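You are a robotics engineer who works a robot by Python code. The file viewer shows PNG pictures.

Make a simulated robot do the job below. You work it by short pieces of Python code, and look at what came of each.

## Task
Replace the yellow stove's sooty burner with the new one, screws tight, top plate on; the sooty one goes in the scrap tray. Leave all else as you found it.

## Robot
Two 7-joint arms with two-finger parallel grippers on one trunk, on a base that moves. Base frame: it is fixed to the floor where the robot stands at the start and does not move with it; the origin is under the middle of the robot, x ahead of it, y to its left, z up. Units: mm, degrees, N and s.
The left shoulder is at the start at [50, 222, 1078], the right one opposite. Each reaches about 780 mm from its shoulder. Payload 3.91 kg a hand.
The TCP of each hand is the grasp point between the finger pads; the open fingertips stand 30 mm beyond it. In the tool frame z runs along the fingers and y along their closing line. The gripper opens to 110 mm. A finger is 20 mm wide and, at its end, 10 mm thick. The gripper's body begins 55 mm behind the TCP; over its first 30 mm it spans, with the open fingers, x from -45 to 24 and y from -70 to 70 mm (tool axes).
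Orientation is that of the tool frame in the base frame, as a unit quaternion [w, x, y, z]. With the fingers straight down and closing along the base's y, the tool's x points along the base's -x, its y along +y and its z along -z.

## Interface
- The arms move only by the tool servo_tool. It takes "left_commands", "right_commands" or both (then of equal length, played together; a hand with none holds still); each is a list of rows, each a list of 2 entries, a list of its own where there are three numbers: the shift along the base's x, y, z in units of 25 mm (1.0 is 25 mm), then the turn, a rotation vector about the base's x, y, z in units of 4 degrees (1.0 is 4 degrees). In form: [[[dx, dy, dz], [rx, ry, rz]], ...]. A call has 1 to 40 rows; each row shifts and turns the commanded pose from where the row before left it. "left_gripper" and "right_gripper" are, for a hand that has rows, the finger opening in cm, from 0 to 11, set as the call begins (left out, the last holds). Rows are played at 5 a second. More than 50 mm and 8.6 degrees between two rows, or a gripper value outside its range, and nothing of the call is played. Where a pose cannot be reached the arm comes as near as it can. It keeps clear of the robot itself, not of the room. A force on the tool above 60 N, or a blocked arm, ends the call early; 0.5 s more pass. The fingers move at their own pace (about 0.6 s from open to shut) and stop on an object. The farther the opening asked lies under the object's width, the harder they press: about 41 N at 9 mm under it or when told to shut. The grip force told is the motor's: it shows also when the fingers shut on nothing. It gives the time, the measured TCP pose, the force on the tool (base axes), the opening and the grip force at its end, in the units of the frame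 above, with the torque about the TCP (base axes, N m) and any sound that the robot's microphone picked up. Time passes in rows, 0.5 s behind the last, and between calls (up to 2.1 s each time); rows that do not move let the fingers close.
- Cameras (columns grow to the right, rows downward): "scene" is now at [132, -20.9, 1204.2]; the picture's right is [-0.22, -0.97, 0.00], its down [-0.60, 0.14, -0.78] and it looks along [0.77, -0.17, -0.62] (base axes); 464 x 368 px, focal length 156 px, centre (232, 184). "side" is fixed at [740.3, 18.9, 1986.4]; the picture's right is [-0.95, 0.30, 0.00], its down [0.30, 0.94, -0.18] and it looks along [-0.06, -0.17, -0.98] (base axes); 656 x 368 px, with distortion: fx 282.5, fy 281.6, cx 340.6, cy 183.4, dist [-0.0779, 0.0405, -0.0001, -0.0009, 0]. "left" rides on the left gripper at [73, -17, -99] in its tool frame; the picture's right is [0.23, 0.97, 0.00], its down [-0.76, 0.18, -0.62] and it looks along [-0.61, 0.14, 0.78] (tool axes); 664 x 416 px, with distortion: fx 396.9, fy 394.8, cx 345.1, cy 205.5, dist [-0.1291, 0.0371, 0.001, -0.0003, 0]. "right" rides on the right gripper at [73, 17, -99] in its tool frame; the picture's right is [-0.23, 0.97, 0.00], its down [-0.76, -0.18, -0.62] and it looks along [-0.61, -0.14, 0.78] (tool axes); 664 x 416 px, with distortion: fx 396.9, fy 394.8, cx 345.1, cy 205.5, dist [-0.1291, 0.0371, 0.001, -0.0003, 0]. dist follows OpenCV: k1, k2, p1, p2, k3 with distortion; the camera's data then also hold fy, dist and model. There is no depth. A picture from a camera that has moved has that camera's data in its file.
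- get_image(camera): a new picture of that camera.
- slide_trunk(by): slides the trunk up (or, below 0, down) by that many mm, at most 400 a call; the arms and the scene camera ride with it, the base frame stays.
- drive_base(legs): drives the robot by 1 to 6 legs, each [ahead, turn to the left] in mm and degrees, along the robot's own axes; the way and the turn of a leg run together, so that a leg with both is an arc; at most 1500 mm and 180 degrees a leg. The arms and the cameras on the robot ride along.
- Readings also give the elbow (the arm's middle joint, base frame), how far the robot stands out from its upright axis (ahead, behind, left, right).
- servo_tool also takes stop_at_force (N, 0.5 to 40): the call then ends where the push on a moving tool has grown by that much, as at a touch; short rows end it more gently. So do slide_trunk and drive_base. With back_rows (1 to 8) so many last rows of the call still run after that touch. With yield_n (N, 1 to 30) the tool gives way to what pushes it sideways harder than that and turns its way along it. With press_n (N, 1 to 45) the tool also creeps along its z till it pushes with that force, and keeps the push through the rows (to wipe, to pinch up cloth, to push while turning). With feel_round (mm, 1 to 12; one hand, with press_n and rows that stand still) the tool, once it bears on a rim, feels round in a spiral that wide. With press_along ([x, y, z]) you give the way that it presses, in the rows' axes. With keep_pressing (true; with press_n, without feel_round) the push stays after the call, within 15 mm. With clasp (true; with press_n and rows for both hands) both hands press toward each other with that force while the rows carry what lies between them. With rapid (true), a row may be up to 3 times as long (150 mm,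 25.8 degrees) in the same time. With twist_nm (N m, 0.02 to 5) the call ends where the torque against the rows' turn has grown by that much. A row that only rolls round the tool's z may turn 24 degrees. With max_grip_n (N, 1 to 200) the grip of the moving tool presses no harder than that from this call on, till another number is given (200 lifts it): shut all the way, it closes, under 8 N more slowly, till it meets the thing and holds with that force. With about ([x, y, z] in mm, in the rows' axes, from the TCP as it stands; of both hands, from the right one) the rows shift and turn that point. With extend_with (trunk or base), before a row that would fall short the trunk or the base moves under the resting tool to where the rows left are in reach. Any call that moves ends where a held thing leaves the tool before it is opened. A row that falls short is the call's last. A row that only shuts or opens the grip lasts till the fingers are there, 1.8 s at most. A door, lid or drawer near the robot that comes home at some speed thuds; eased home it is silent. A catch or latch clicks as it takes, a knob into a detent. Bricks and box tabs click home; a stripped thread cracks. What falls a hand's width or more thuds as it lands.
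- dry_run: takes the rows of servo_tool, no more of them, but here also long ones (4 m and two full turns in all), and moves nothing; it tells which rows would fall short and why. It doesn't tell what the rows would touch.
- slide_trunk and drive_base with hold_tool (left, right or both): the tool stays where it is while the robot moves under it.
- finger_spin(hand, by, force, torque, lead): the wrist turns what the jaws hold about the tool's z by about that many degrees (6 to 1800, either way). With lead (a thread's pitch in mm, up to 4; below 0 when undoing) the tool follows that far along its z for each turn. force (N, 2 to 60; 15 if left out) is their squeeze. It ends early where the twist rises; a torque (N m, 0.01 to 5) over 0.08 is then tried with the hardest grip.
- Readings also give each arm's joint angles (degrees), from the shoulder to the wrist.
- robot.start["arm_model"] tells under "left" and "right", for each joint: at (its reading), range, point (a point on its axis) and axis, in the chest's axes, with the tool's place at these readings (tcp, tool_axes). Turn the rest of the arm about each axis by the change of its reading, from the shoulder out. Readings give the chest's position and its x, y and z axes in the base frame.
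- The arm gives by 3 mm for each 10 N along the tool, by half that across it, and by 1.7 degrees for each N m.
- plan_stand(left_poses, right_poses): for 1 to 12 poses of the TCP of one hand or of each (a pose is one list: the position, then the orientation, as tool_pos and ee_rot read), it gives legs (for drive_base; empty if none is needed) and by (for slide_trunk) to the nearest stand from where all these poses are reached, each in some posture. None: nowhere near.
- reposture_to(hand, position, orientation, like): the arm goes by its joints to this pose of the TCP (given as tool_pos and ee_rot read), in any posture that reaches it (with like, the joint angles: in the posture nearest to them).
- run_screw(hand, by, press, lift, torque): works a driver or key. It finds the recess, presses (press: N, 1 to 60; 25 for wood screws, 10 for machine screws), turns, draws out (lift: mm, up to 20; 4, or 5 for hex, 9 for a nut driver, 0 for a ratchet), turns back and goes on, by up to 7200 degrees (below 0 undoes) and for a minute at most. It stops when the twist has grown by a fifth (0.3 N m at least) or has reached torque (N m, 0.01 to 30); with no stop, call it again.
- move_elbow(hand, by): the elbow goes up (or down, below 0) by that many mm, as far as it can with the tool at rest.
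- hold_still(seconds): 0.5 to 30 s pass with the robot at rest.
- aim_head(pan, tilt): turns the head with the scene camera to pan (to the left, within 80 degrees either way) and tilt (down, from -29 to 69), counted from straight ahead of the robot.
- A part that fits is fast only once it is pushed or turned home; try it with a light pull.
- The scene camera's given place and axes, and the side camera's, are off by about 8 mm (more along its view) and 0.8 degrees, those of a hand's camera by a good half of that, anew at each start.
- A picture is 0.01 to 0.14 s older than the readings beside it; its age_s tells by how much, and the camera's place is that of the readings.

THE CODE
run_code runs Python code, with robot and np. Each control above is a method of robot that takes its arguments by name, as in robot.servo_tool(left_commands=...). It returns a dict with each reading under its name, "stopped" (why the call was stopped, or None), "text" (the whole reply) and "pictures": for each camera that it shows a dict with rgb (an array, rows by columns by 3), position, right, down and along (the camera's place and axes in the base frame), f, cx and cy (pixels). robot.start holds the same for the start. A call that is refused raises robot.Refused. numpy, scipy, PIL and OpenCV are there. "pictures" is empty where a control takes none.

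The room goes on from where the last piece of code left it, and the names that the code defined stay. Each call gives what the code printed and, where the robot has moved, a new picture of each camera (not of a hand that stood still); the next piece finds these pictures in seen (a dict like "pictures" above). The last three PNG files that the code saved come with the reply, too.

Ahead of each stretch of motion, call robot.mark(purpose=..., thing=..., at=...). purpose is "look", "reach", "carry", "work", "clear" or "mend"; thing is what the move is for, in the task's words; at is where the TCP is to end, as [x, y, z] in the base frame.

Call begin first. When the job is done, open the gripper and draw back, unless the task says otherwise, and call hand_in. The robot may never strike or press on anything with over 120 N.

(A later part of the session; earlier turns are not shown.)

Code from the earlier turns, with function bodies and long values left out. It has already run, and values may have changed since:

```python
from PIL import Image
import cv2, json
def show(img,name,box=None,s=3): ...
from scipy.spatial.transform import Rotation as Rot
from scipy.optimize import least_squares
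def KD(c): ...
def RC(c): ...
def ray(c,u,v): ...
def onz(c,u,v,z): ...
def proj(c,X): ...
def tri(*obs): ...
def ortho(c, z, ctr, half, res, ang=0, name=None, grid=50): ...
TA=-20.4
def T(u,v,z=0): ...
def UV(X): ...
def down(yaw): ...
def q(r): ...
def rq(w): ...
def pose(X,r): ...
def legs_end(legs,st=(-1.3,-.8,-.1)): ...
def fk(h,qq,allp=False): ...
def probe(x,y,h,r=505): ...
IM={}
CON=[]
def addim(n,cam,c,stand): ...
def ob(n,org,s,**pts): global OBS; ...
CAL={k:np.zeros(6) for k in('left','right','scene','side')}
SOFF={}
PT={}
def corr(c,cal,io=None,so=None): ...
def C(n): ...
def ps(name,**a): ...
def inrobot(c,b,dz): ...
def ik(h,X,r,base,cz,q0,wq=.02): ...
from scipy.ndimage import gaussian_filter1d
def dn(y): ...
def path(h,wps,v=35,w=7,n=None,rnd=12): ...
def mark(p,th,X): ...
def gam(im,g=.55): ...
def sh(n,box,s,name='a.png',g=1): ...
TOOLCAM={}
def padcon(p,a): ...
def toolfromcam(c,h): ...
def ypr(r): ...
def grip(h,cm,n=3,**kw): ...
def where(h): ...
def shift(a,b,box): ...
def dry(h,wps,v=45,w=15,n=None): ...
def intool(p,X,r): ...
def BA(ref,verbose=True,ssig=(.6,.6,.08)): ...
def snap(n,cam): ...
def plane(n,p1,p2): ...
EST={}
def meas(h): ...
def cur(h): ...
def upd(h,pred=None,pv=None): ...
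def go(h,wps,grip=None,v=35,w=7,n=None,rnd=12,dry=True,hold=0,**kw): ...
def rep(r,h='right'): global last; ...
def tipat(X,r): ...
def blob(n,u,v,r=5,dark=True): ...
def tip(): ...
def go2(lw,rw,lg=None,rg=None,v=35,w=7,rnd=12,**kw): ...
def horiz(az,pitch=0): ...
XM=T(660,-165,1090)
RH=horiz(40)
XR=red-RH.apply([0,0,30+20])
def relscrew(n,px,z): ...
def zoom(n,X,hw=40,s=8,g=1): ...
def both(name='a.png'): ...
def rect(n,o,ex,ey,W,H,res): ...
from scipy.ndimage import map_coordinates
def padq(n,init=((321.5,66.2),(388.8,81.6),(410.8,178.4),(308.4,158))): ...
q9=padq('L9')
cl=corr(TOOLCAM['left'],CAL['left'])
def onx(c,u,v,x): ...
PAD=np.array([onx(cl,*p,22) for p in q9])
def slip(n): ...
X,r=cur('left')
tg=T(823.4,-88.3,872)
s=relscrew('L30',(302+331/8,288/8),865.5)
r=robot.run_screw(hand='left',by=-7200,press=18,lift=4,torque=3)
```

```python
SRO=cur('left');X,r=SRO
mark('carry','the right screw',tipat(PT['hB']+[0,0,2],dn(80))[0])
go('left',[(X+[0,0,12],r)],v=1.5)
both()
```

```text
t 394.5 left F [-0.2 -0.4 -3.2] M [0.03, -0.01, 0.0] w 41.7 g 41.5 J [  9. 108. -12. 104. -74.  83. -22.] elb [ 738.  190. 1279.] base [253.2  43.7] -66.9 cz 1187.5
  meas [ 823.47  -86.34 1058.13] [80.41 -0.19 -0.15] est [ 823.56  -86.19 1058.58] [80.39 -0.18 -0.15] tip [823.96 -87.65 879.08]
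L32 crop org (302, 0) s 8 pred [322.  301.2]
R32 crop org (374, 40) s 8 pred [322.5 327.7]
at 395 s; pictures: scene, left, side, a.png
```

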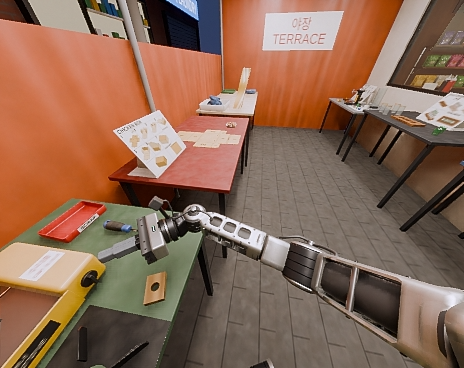

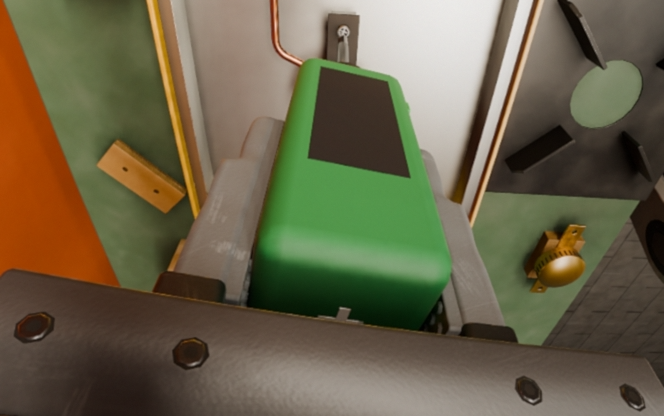

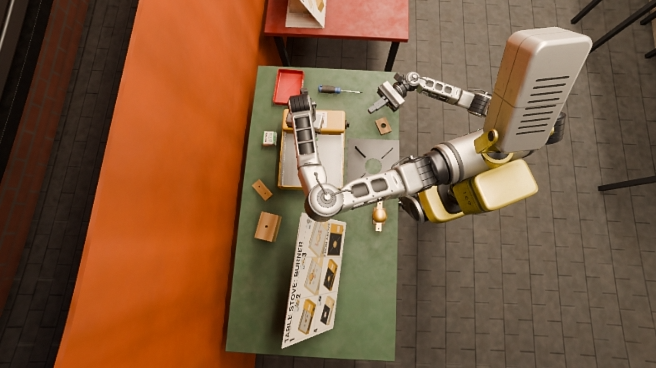

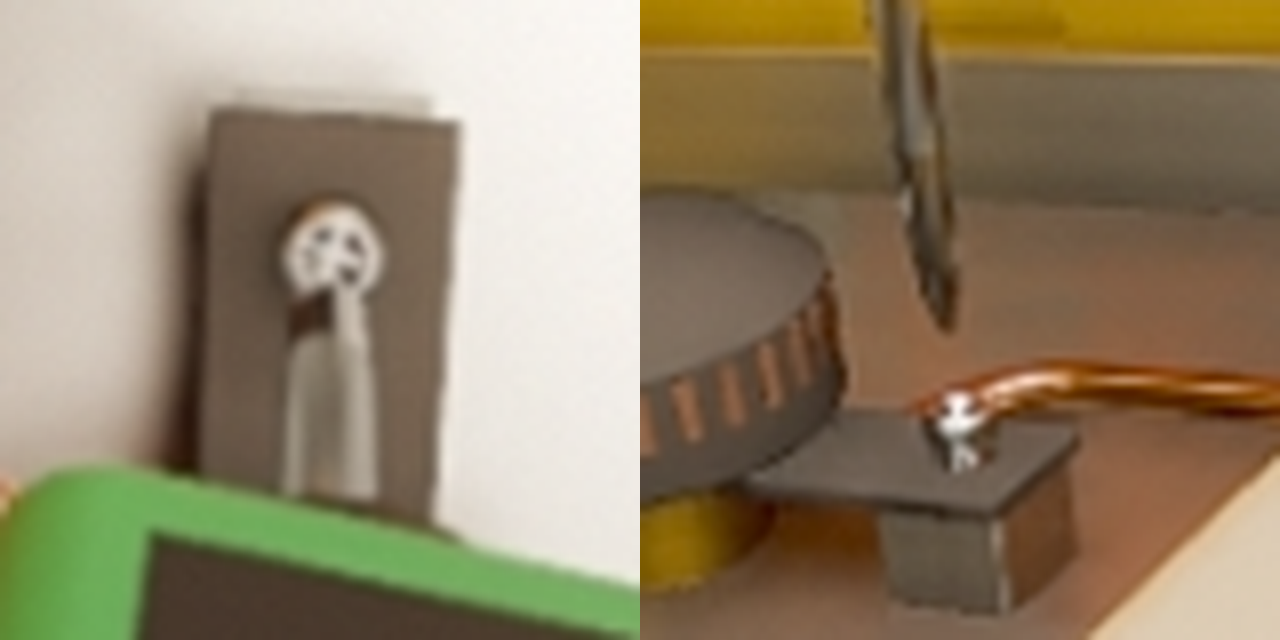

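```python
RM2=dn(130)
mark('reach',"the driver's direction bar",XR+RH.apply([0,0,20]))
X,r=cur('left')
go2([(X+[0,0,32],dn(85)),(XM,RM2)],[(XR,RH)],v=30,rnd=6)
snap('L33','left');snap('R33','right');sh('L33',(200,0,664,250),2.5,'a.png',.8);sh('R33',(200,0,500,200),4,'b.png',.8)
```

```text
t 397.0 left F [-0.1  0.4 -3.8] M [-0.03, 0.02, 0.03] w 41.7 g 40.3 J [-16. 134.  16. 121. -54.  66.  52.] elb [ 704.  100. 1386.] base [253.2  43.7] -66.9 cz 1187.5
  meas [ 659.49 -168.01 1089.01] [129.98  -0.1    0.17] est [ 659.49 -168.01 1089.01] [129.98  -0.1    0.17] tip [ 660.44 -168.24  909.51]
t 397.0 right F [ 0.4 -0.5  0.6] M [0.01, 0.02, 0.06] w 0.0 g 31.2 J [ 44.  -1. -59.  74. -61.  51. -78.] elb [ 174. -277.  983.] base [253.2  43.7] -66.9 cz 1187.5
  meas [ 598.42 -217.18 1011.27] [-89.85 -50.13  90.01] est [ 598.33 -217.06 1011.17] [-89.91 -50.08  90.01]
at 397 s; pictures: scene, right, left, side, a.png, b.png
```

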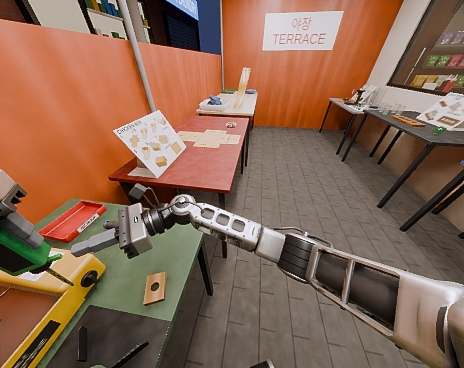

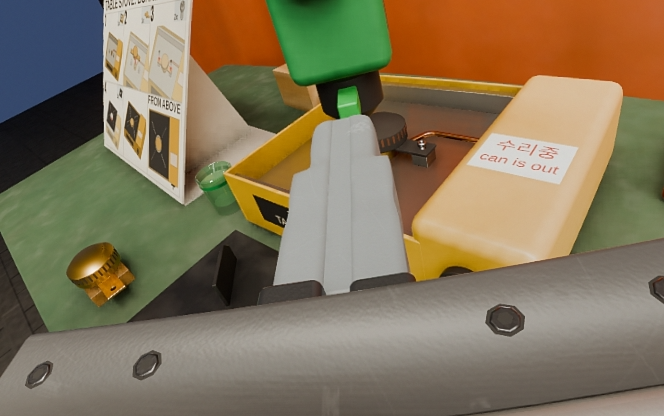

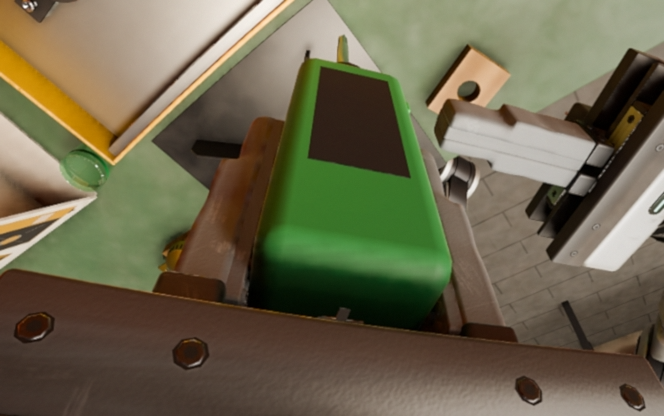

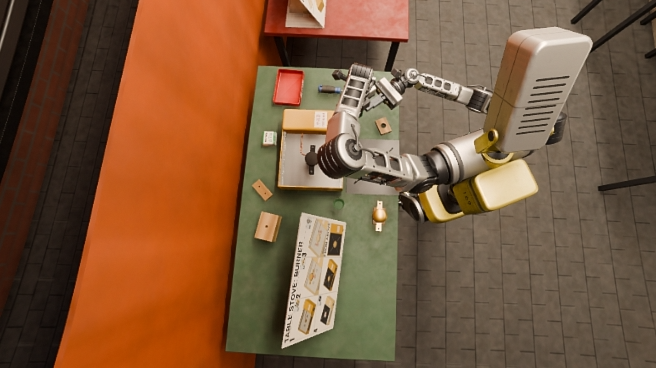

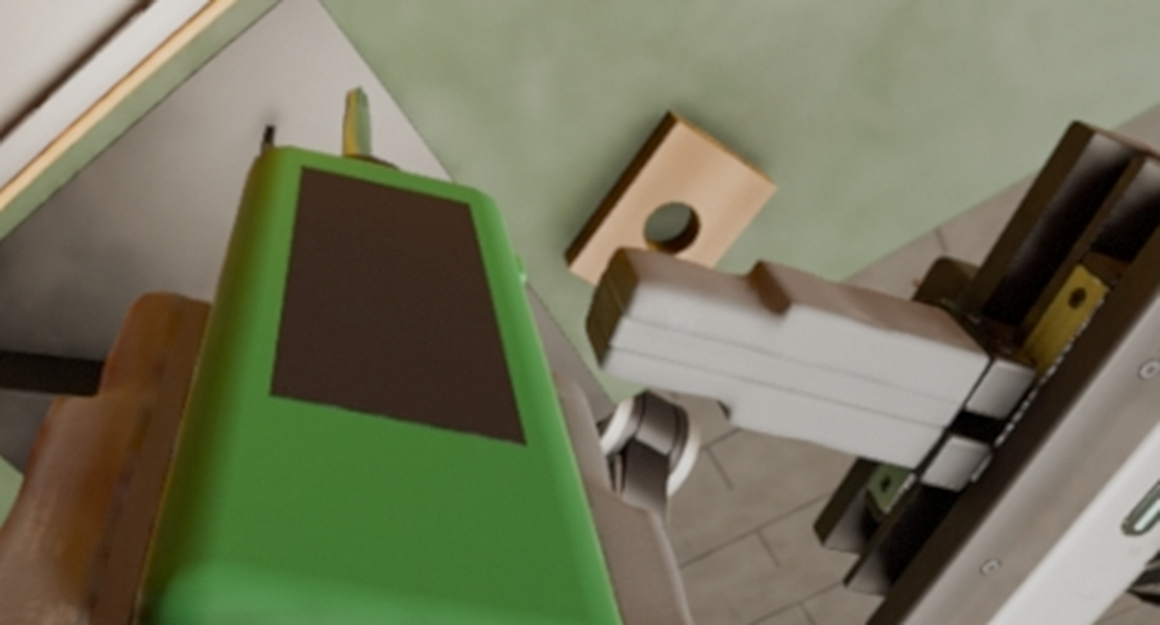

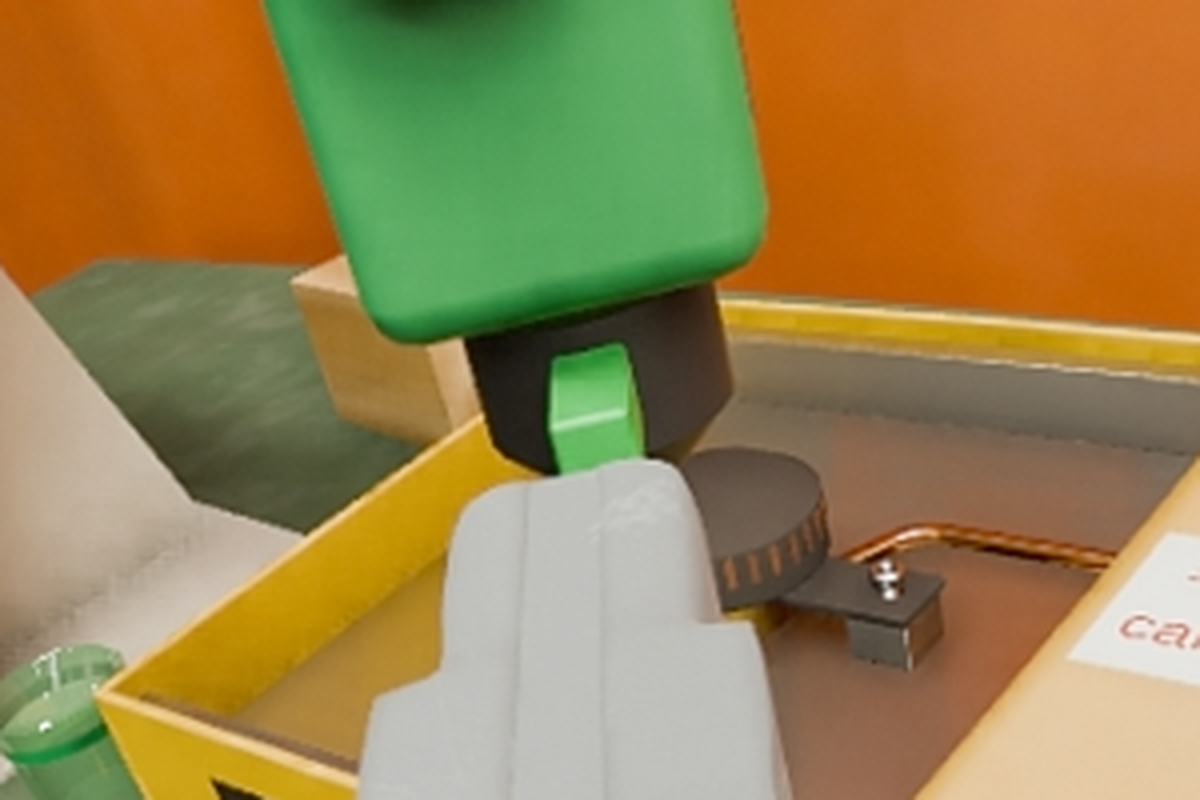

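```python
X,r=cur('right')
mark('work',"the driver's direction bar",X+RH.apply([-1,1.5,32]))
go('right',[(X+RH.apply([-1,1.5,32.5]),RH)],v=4,stop_at_force=10)
XRdy=T(253.2,43.7,0)+Rot.from_euler('z',TA-66.9,degrees=True).apply([330,-340,1020])
mark('clear',"the driver's direction bar",XRdy)
go('right',[(XR-RH.apply([0,0,20]),RH),(XRdy,dn(-90-102))],grip=2.4,v=40,w=8)
snap('L34','left');sh('L34',(200,0,500,200),3,'a.png',.8)
```

```text
t 399.7 right F [-3.4 -2.3 -1.2] M [-0.01, 0.0, 0.01] w 0.0 g 31.8 J [ 44.  -6. -60.  70. -62.  49. -79.] elb [ 193. -270.  988.] base [253.2  43.7] -66.9 cz 1187.5
  > heard: click
  meas [ 622.74 -198.92 1010.11] [-90.07 -49.71  90.19] est [ 623.59 -197.99 1010.15] [-90.03 -49.88  90.08]
t 403.6 right F [-0.6 -0.3  0.2] M [-0.02, 0.0, 0.01] w 23.8 g 0.1 J [ 70.  83. -64. 125. -88.  96. -13.] elb [-181. -254. 1177.] base [253.2  43.7] -66.9 cz 1187.5
  meas [  69.11 -391.38 1020.09] [167.85  -0.08   0.49] est [  69.5  -392.26 1020.05] [167.92  -0.04   0.26]
at 404 s; pictures: scene, right, side, a.png
```

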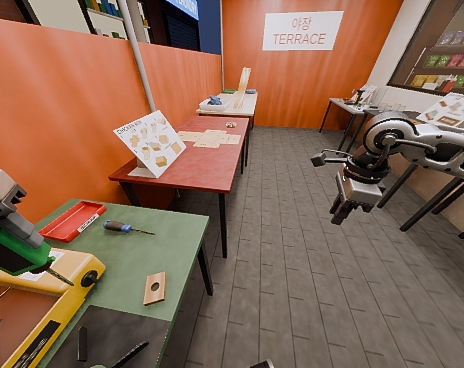

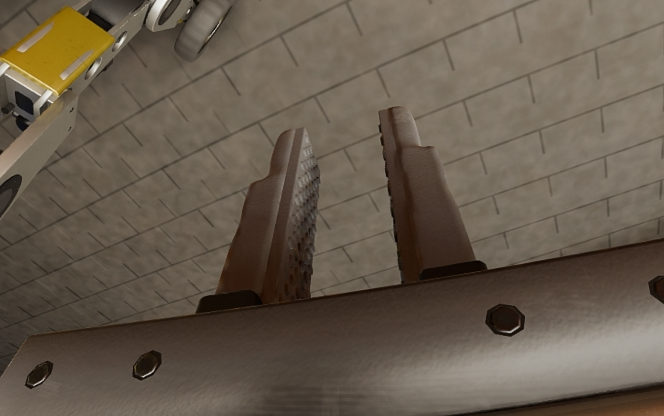

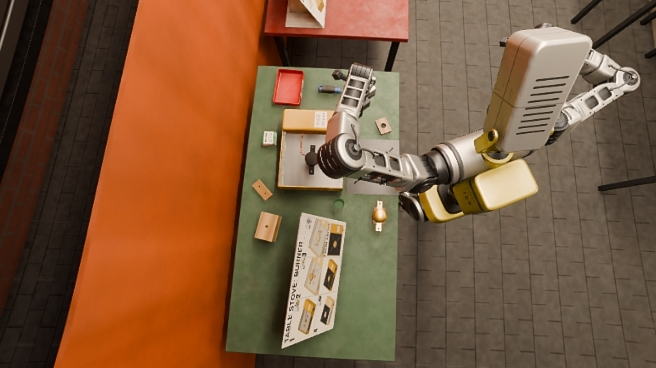

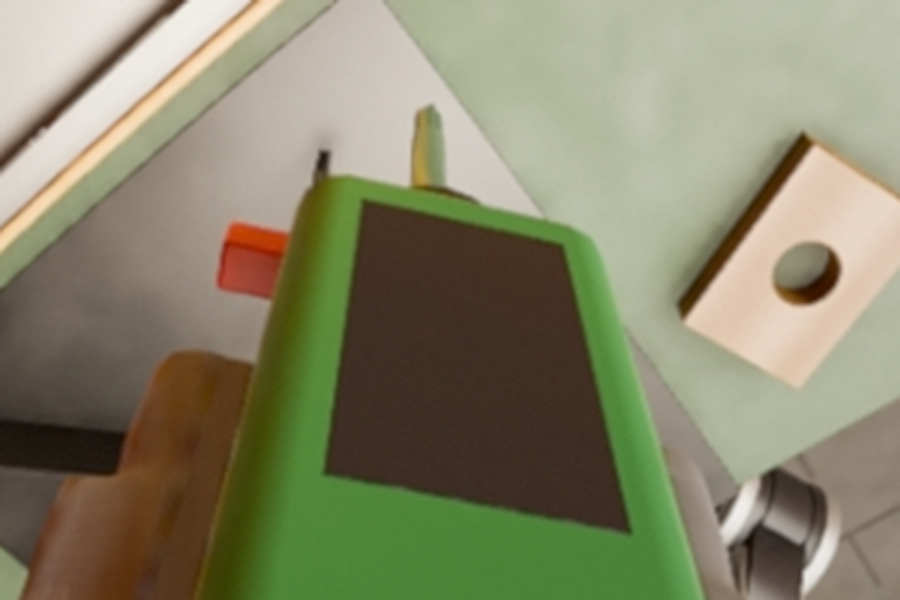

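```python
mark('reach','the right screw',T(823,-88,893))
r=robot.drive_base(legs=[[0,102]]);rep(r,'right');STAND=4;upd('left');upd('right')
snap('R35','right');snap('L35','left');sh('R35',(0,0,664,416),2,'a.png',.8)
```

```text
t 408.4 right F [-0.  -0.5 -0.8] M [0.02, 0.04, 0.02] w 23.8 g 0.1 J [ 70.  83. -64. 125. -88.  96. -13.] elb [ 632. -325. 1178.] base [252.   37.5] 34.4 cz 1187.5
  meas [ 375.01  483.5  1089.93] [-128.33    0.13   -0.07] est [ 375.01  483.5  1089.93] [-128.33    0.13   -0.07] tip [375.22 484.07 910.43]
  meas [ 715.25  -46.05 1020.83] [-90.36   0.42   0.01] est [ 715.25  -46.05 1020.83] [-90.36   0.42   0.01]
at 408 s; pictures: scene, right, left, side, a.png
```

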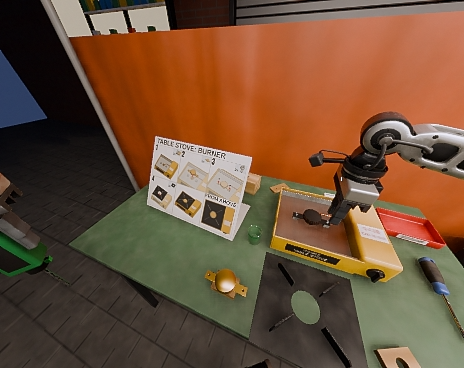

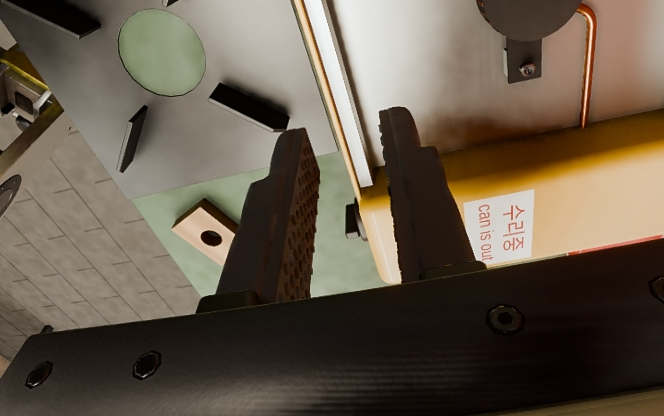

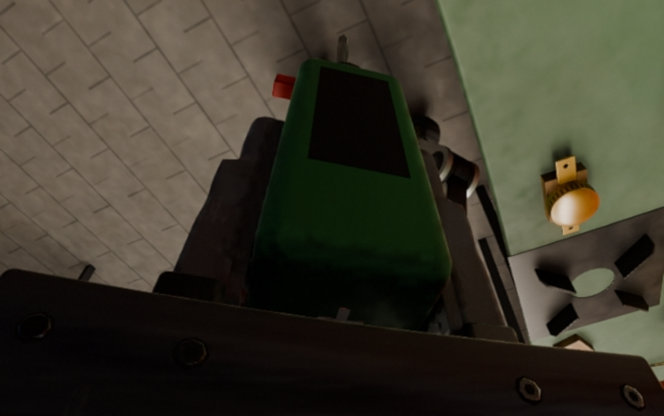

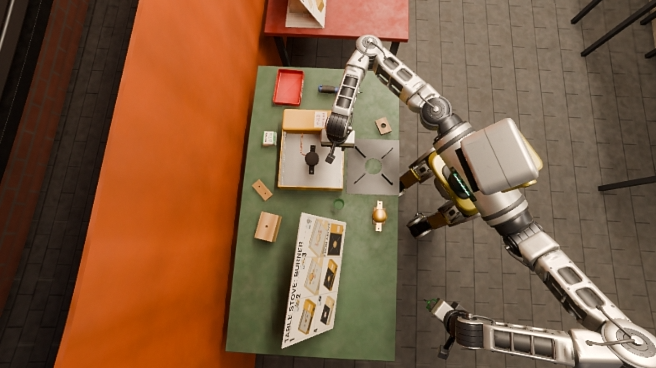

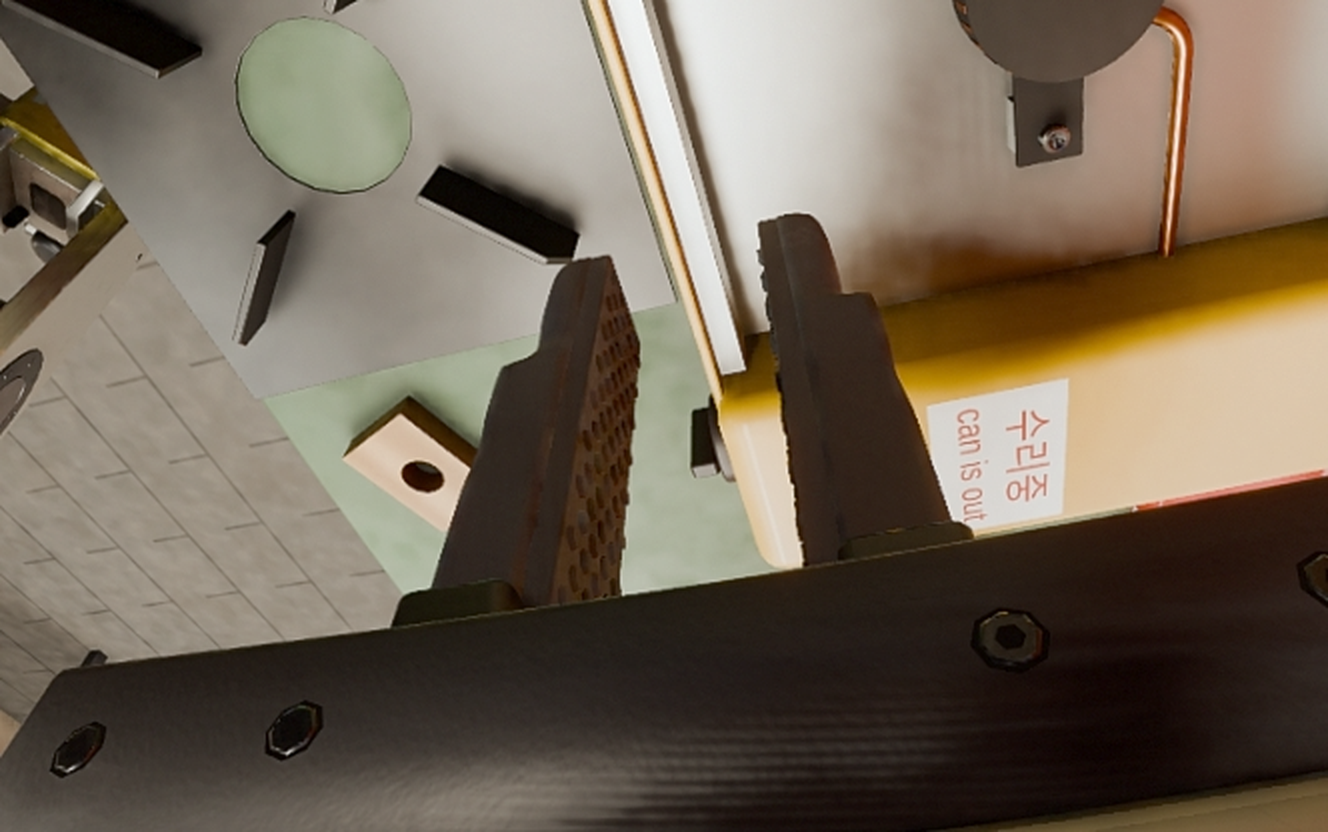

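```python
ob('R35',(0,0),2,lNL=(925,406),lFL=(1069,377),lFR=(1062,513),bh=(423,476,1))
go('right',[(T(823,-88,950),dn(-90)),(T(823,-88,915),dn(-90))],v=25)
snap('R36','right');sh('R36',(260,60,440,220),7,'a.png',.8);sh('R35',(490,20,570,100),12,'b.png',.8)
```

```text
t 410.6 right F [0.  0.  0.7] M [-0.02, 0.0, 0.01] w 23.8 g 0.0 J [ 59.  79. -70.  98. -97.  80. -36.] elb [ 641. -305. 1155.] base [252.   37.5] 34.5 cz 1187.5
  meas [823.44 -88.65 914.31] [-89.89   0.22   0.19] est [823.27 -88.41 914.57] [-89.93   0.14   0.12]
at 411 s; pictures: scene, right, side, a.png, b.png
```

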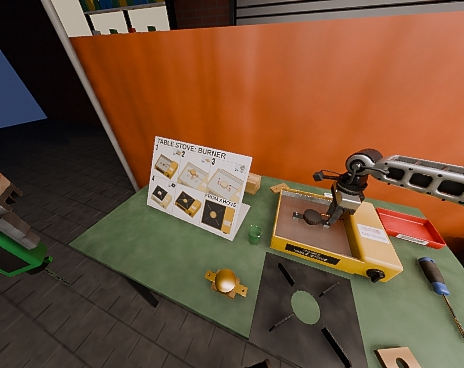

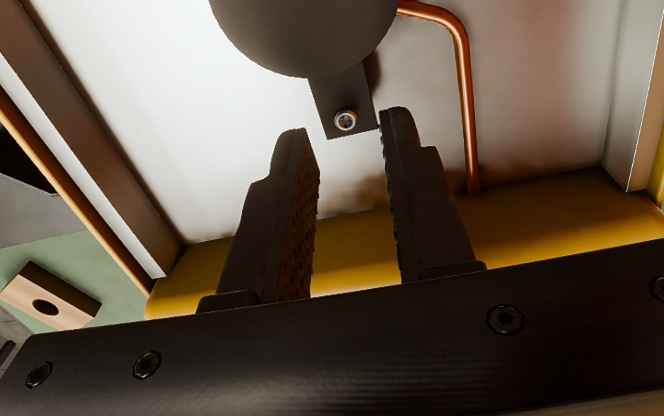

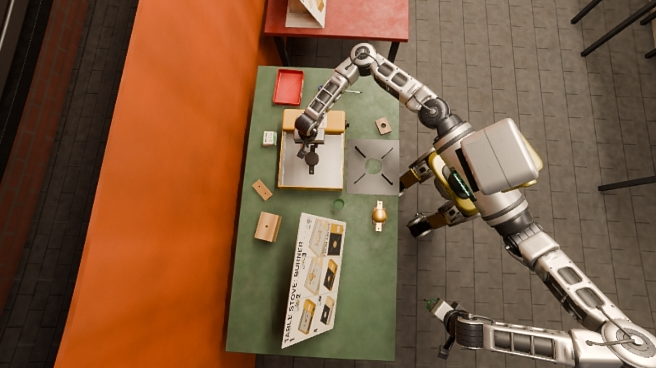

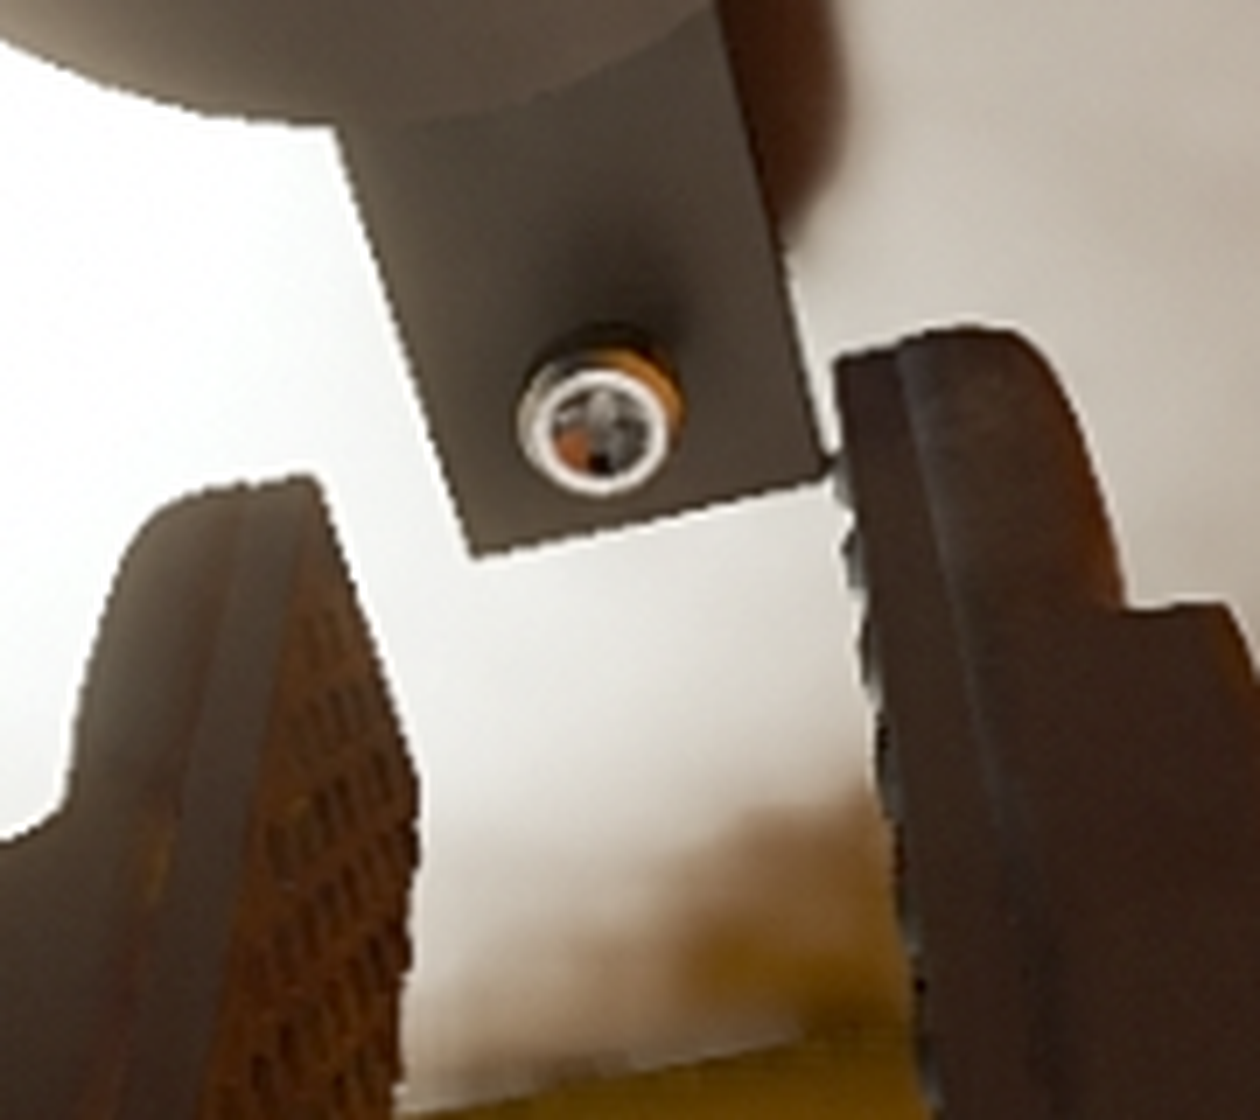

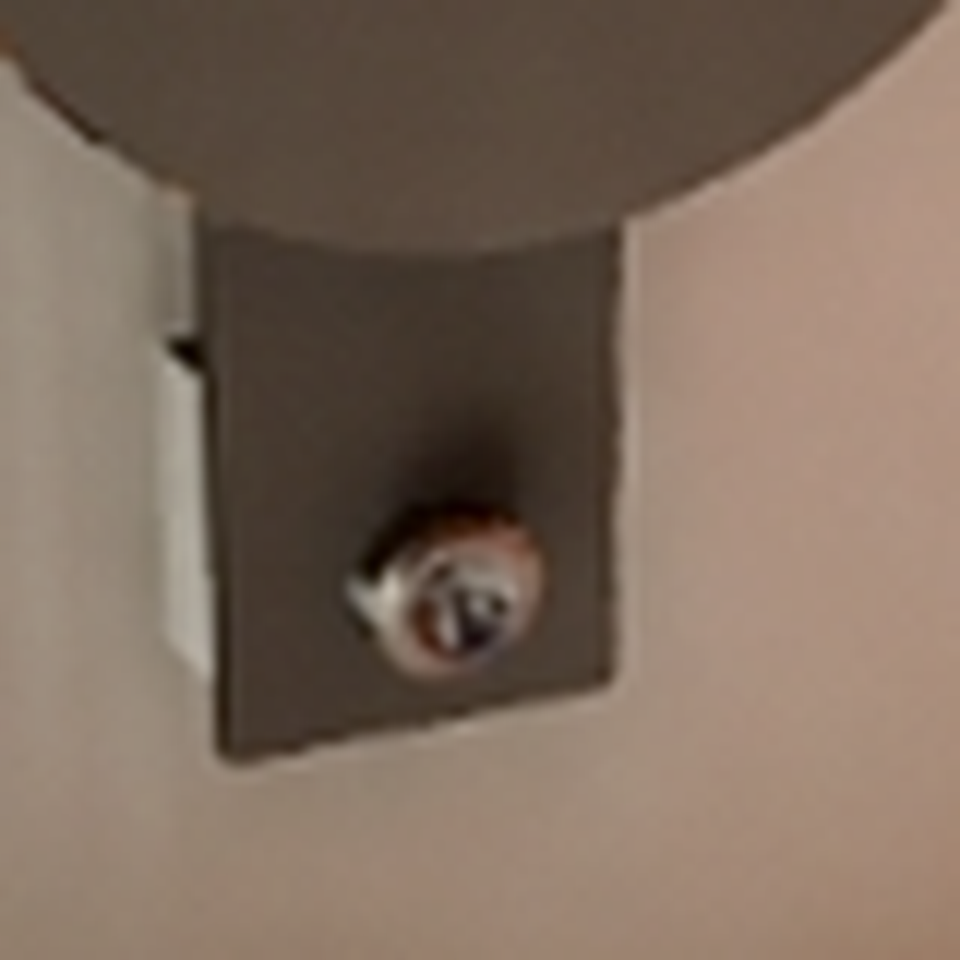

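```python
ob('R36',(260,60),7,tR=(599,430),gR1=(470,561),gR2=(832,477))
ob('R35',(490,20),12,tR=(455,610),gR1=(228,770),gR2=(617,686))
ob('L32',(302,0),8,tR=(333,254),gR1=(461,125),gR2=(213,108))
ob('R32',(374,40),8,tR=(316,402,.7),gR1=(358,506,.7),gR2=(440,425,.7))
CON.append(lambda p,a:np.array([p['gR1'][2]-p['eR1'][2],p['gR2'][2]-p['eR1'][2]])/.2)
BA(3,['tR','gR1','gR2','eR1','eR2','sR','sL','nL','nR'],ssig=(1,1,.1));print(SOFF)
cr=corr(TOOLCAM['right'],CAL['right']);cl=corr(TOOLCAM['left'],CAL['left'])
def ptool(n,k):
    c=C(n);t=corr(TOOLCAM[IM[n]['cam']],CAL[IM[n]['cam']]);return RC(t).T@(RC(c)@((PT[k] if isinstance(k,str) else k)-c['position']))+t['position']
for k in('tR','gR1','gR2'):print(k,ptool('R36',k))
print('pads',onz(cr,260+320/7,60+478/7,30),onz(cr,260+421/7,60+778/7,30),onz(cr,260+835/7,60+358/7,30))
z=ptool('R36','tR')[2]+2;print('head dia',np.linalg.norm(onz(cr,260+517/7,60+425/7,z)-onz(cr,260+686/7,60+395/7,z)))
```

```text
left [ 1.21 -5.11  5.79  0.49 -0.28  0.25] +- [0.47 0.56 0.8  0.09 0.08 0.08]
right [ 0.26 -0.24  8.9   0.21  0.41 -0.25] +- [0.53 0.62 0.87 0.13 0.11 0.11]
eR1 [811.8 -98.2 862. ] +- [0.6 0.5 0.7]
eR2 [834.2 -97.6 862.1] +- [0.5 0.5 0.8]
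gR1 [812.8 -98.1 862. ] +- [0.5 0.5 0.8]
gR2 [834.6 -97.7 862. ] +- [0.6 0.6 0.8]
nL [536.3 231.5 818.6] +- [0.8 0.8 1.1]
nR [533.9 127.3 818.6] +- [0.7 0.7 1.1]
sL [821.3  15.5 867. ] +- [0.6 0.5 1. ]
sR [822.7 -88.1 867.1] +- [0.6 0.5 1. ]
tR [823.1 -88.  869.4] +- [0.5 0.5 0.8]
big [('D', 'tFL', [0.3, -1.4]), ('L10', 'rFL', [0.7, -1.1]), ('R8', 'lNL', [-0.2, -2.0])]
{0: array([-0. , -0.6, -0.1]), 1: array([ 0.2, -0.1, -0.1]), 2: array([-0.4,  0.1, -0.1]), 4: array([ 0.1, -0.2, -0. ])}
tR [ 0.9 -0.3 45. ]
gR1 [ -9.3 -10.5  52.3]
gR2 [-8.8 11.2 52.3]
pads [  8.9 -12.3  30. ] [ -9.4 -12.4  30. ] [ 9.3 13.4 30. ]
head dia 9.444074617963809
at 411 s; pictures: none, as the robot has not moved
```

```python
X,r=cur('right')
go('right',[(X+r.apply([.9,-.8,20.6]),r)],v=6,grip=1.8,stop_at_force=4)
snap('R37','right')
grip('right',0,2,max_grip_n=15);upd('right',EST['right'][:2],EST['right'][2])
snap('R38','right')
def pair(a,b,box=(285,90,405,200),s=6,name='a.png',g=.7):
    Image.fromarray(np.hstack([np.array(Image.fromarray(gam(IM[n]['c']['rgb'],g)).crop(box).resize((int((box[2]-box[0])*s),int((box[3]-box[1])*s)),Image.LANCZOS)) for n in(a,b)])).save(name)
pair('R37','R38')
```

```text
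t 412.1 right F [-0.  -0.2  0.5] M [0.0, -0.01, 0.01] w 17.7 g 0.1 J [ 57.  78. -71.  97. -98.  78. -36.] elb [ 642. -305. 1152.] base [252.   37.5] 34.5 cz 1187.5
  meas [822.45 -86.79 894.45] [-89.89   0.31   0.19] est [822.43 -87.19 894.17] [-89.91   0.21   0.15]
t 413.2 right F [ 3.1  1.1 -0.6] M [-0.05, -0.05, -0.04] w 8.0 g 27.3 J [ 57.  78. -71.  98. -98.  78. -36.] elb [ 643. -308. 1147.] base [252.   37.5] 34.5 cz 1187.5
  meas [823.61 -87.35 894.83] [-89.95   0.04   0.16] est [822.78 -87.23 894.36] [-89.92   0.16   0.15]
at 413 s; pictures: scene, right, side, a.png
```

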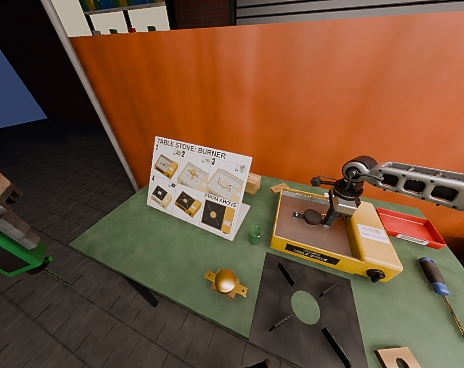

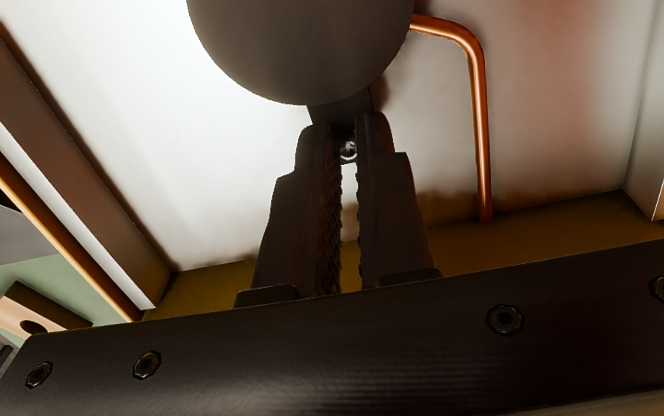

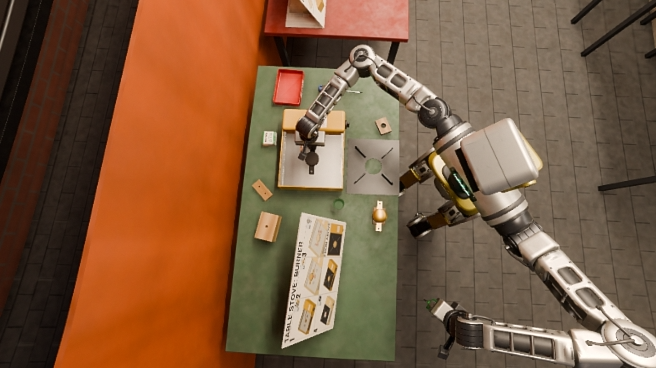

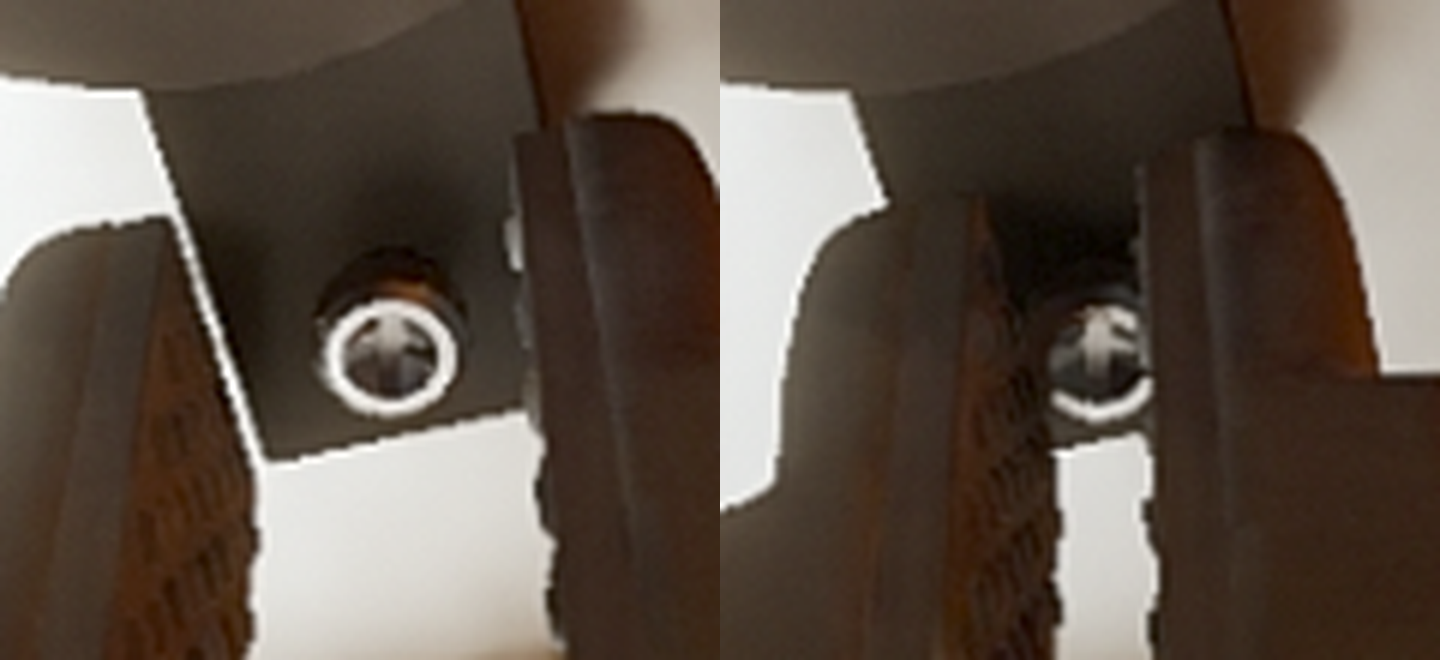

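```python
X,r=cur('right');RG1=(X,r)
mark('carry','the right screw',PT['nR']+[0,0,32])
go('right',[(X+T(.6,.1,.6),r),(X+T(.6,.1,14),r)],v=2,rnd=0,stop_at_force=6)
snap('R39','right');pair('R38','R39')
```

```text
t 415.5 right F [-0.5  0.3 -1.1] M [0.0, -0.01, -0.01] w 8.0 g 27.0 J [ 59.  78. -70.  98. -98.  80. -36.] elb [ 644. -308. 1155.] base [252.   37.5] 34.5 cz 1187.5
  meas [821.9  -87.5  908.99] [-89.95   0.22   0.1 ] est [822.98 -87.23 908.53] [-89.93   0.18   0.14]
at 416 s; pictures: scene, right, side, a.png
```

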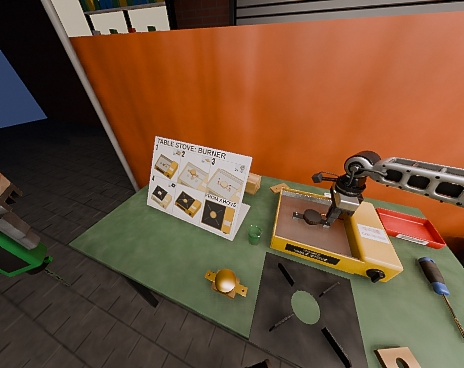

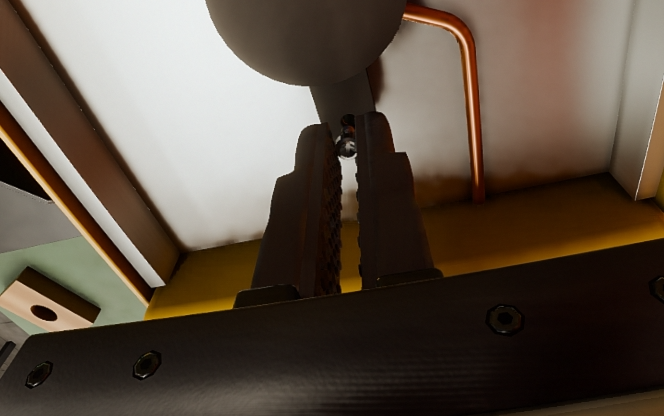

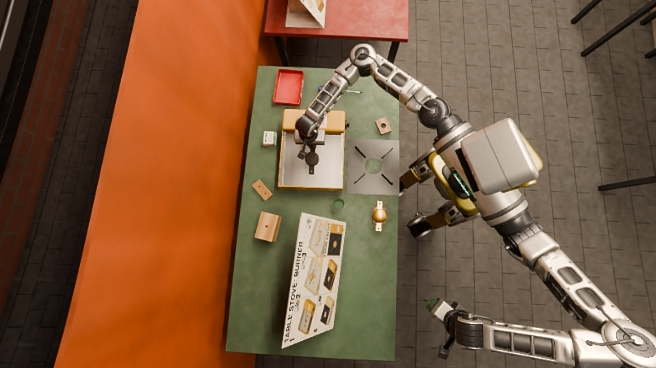

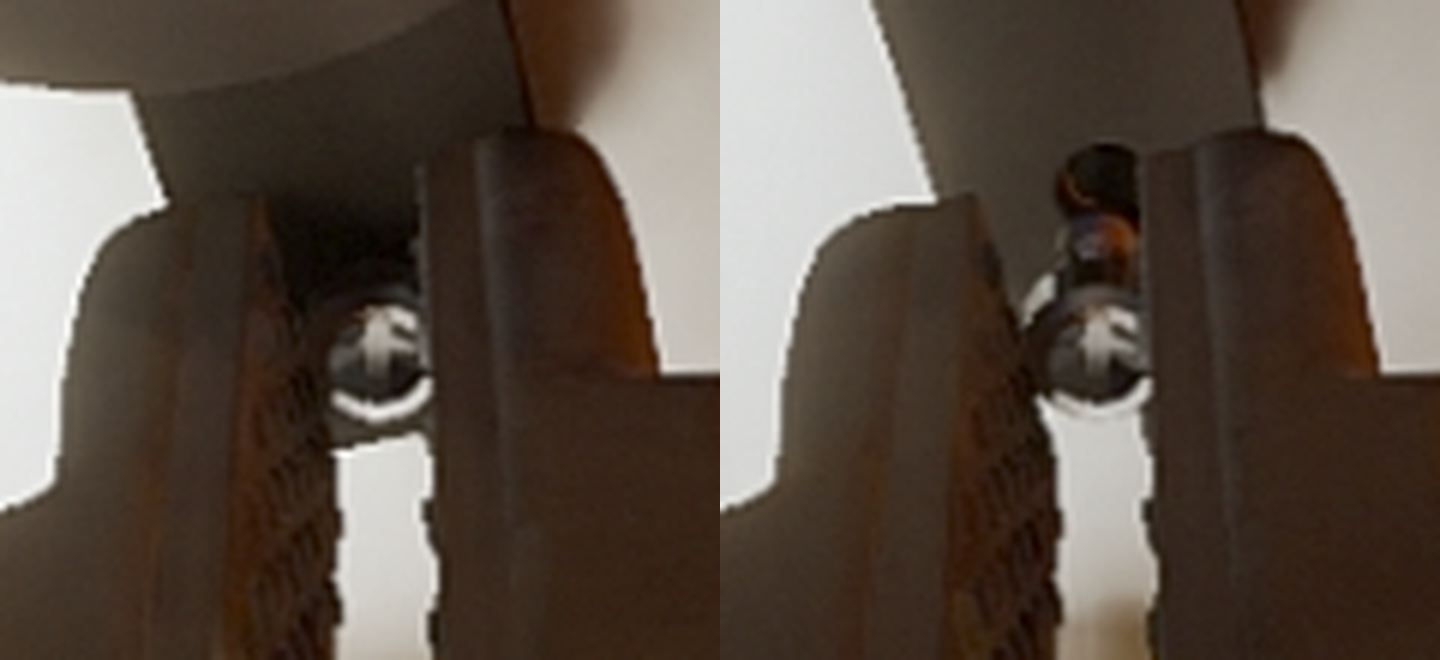

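```python
X,r=cur('right');REF1=(X,r)
print('old hole',UV(onz(C('R39'),348.8,121.3,862)))
go('right',[(X+[0,0,45],dn(-90)),(T(560,110,950),dn(-90)),(T(534,128,915),dn(-90))],v=30,rnd=10)
snap('R40','right')
go('right',[(T(534,128,869),dn(-90))],v=20)
snap('R41','right');pair('R40','R41',(285,30,405,190))
```

```text
old hole [822.3 -87.2 862. ]
t 419.3 right F [ 0.2 -0.2 -0.4] M [0.0, -0.01, -0.01] w 8.0 g 27.5 J [  61.   35.  -81.  131. -113.   99.   37.] elb [ 691. -111. 1070.] base [252.   37.5] 34.5 cz 1187.6
  meas [536.07 128.87 914.98] [-90.03   0.05   0.09] est [535.02 128.43 914.99] [-90.01   0.03   0.04]
t 420.8 right F [-0.1  0.2  0. ] M [0.0, 0.02, 0.04] w 8.0 g 27.0 J [  56.   36.  -86.  128. -121.   94.   35.] elb [ 685. -115. 1049.] base [252.   37.5] 34.5 cz 1187.6
  meas [532.64 126.78 869.43] [-90.03   0.09   0.05] est [533.5  127.55 869.16] [-90.01   0.03   0.02]
at 421 s; pictures: scene, right, side, a.png
```

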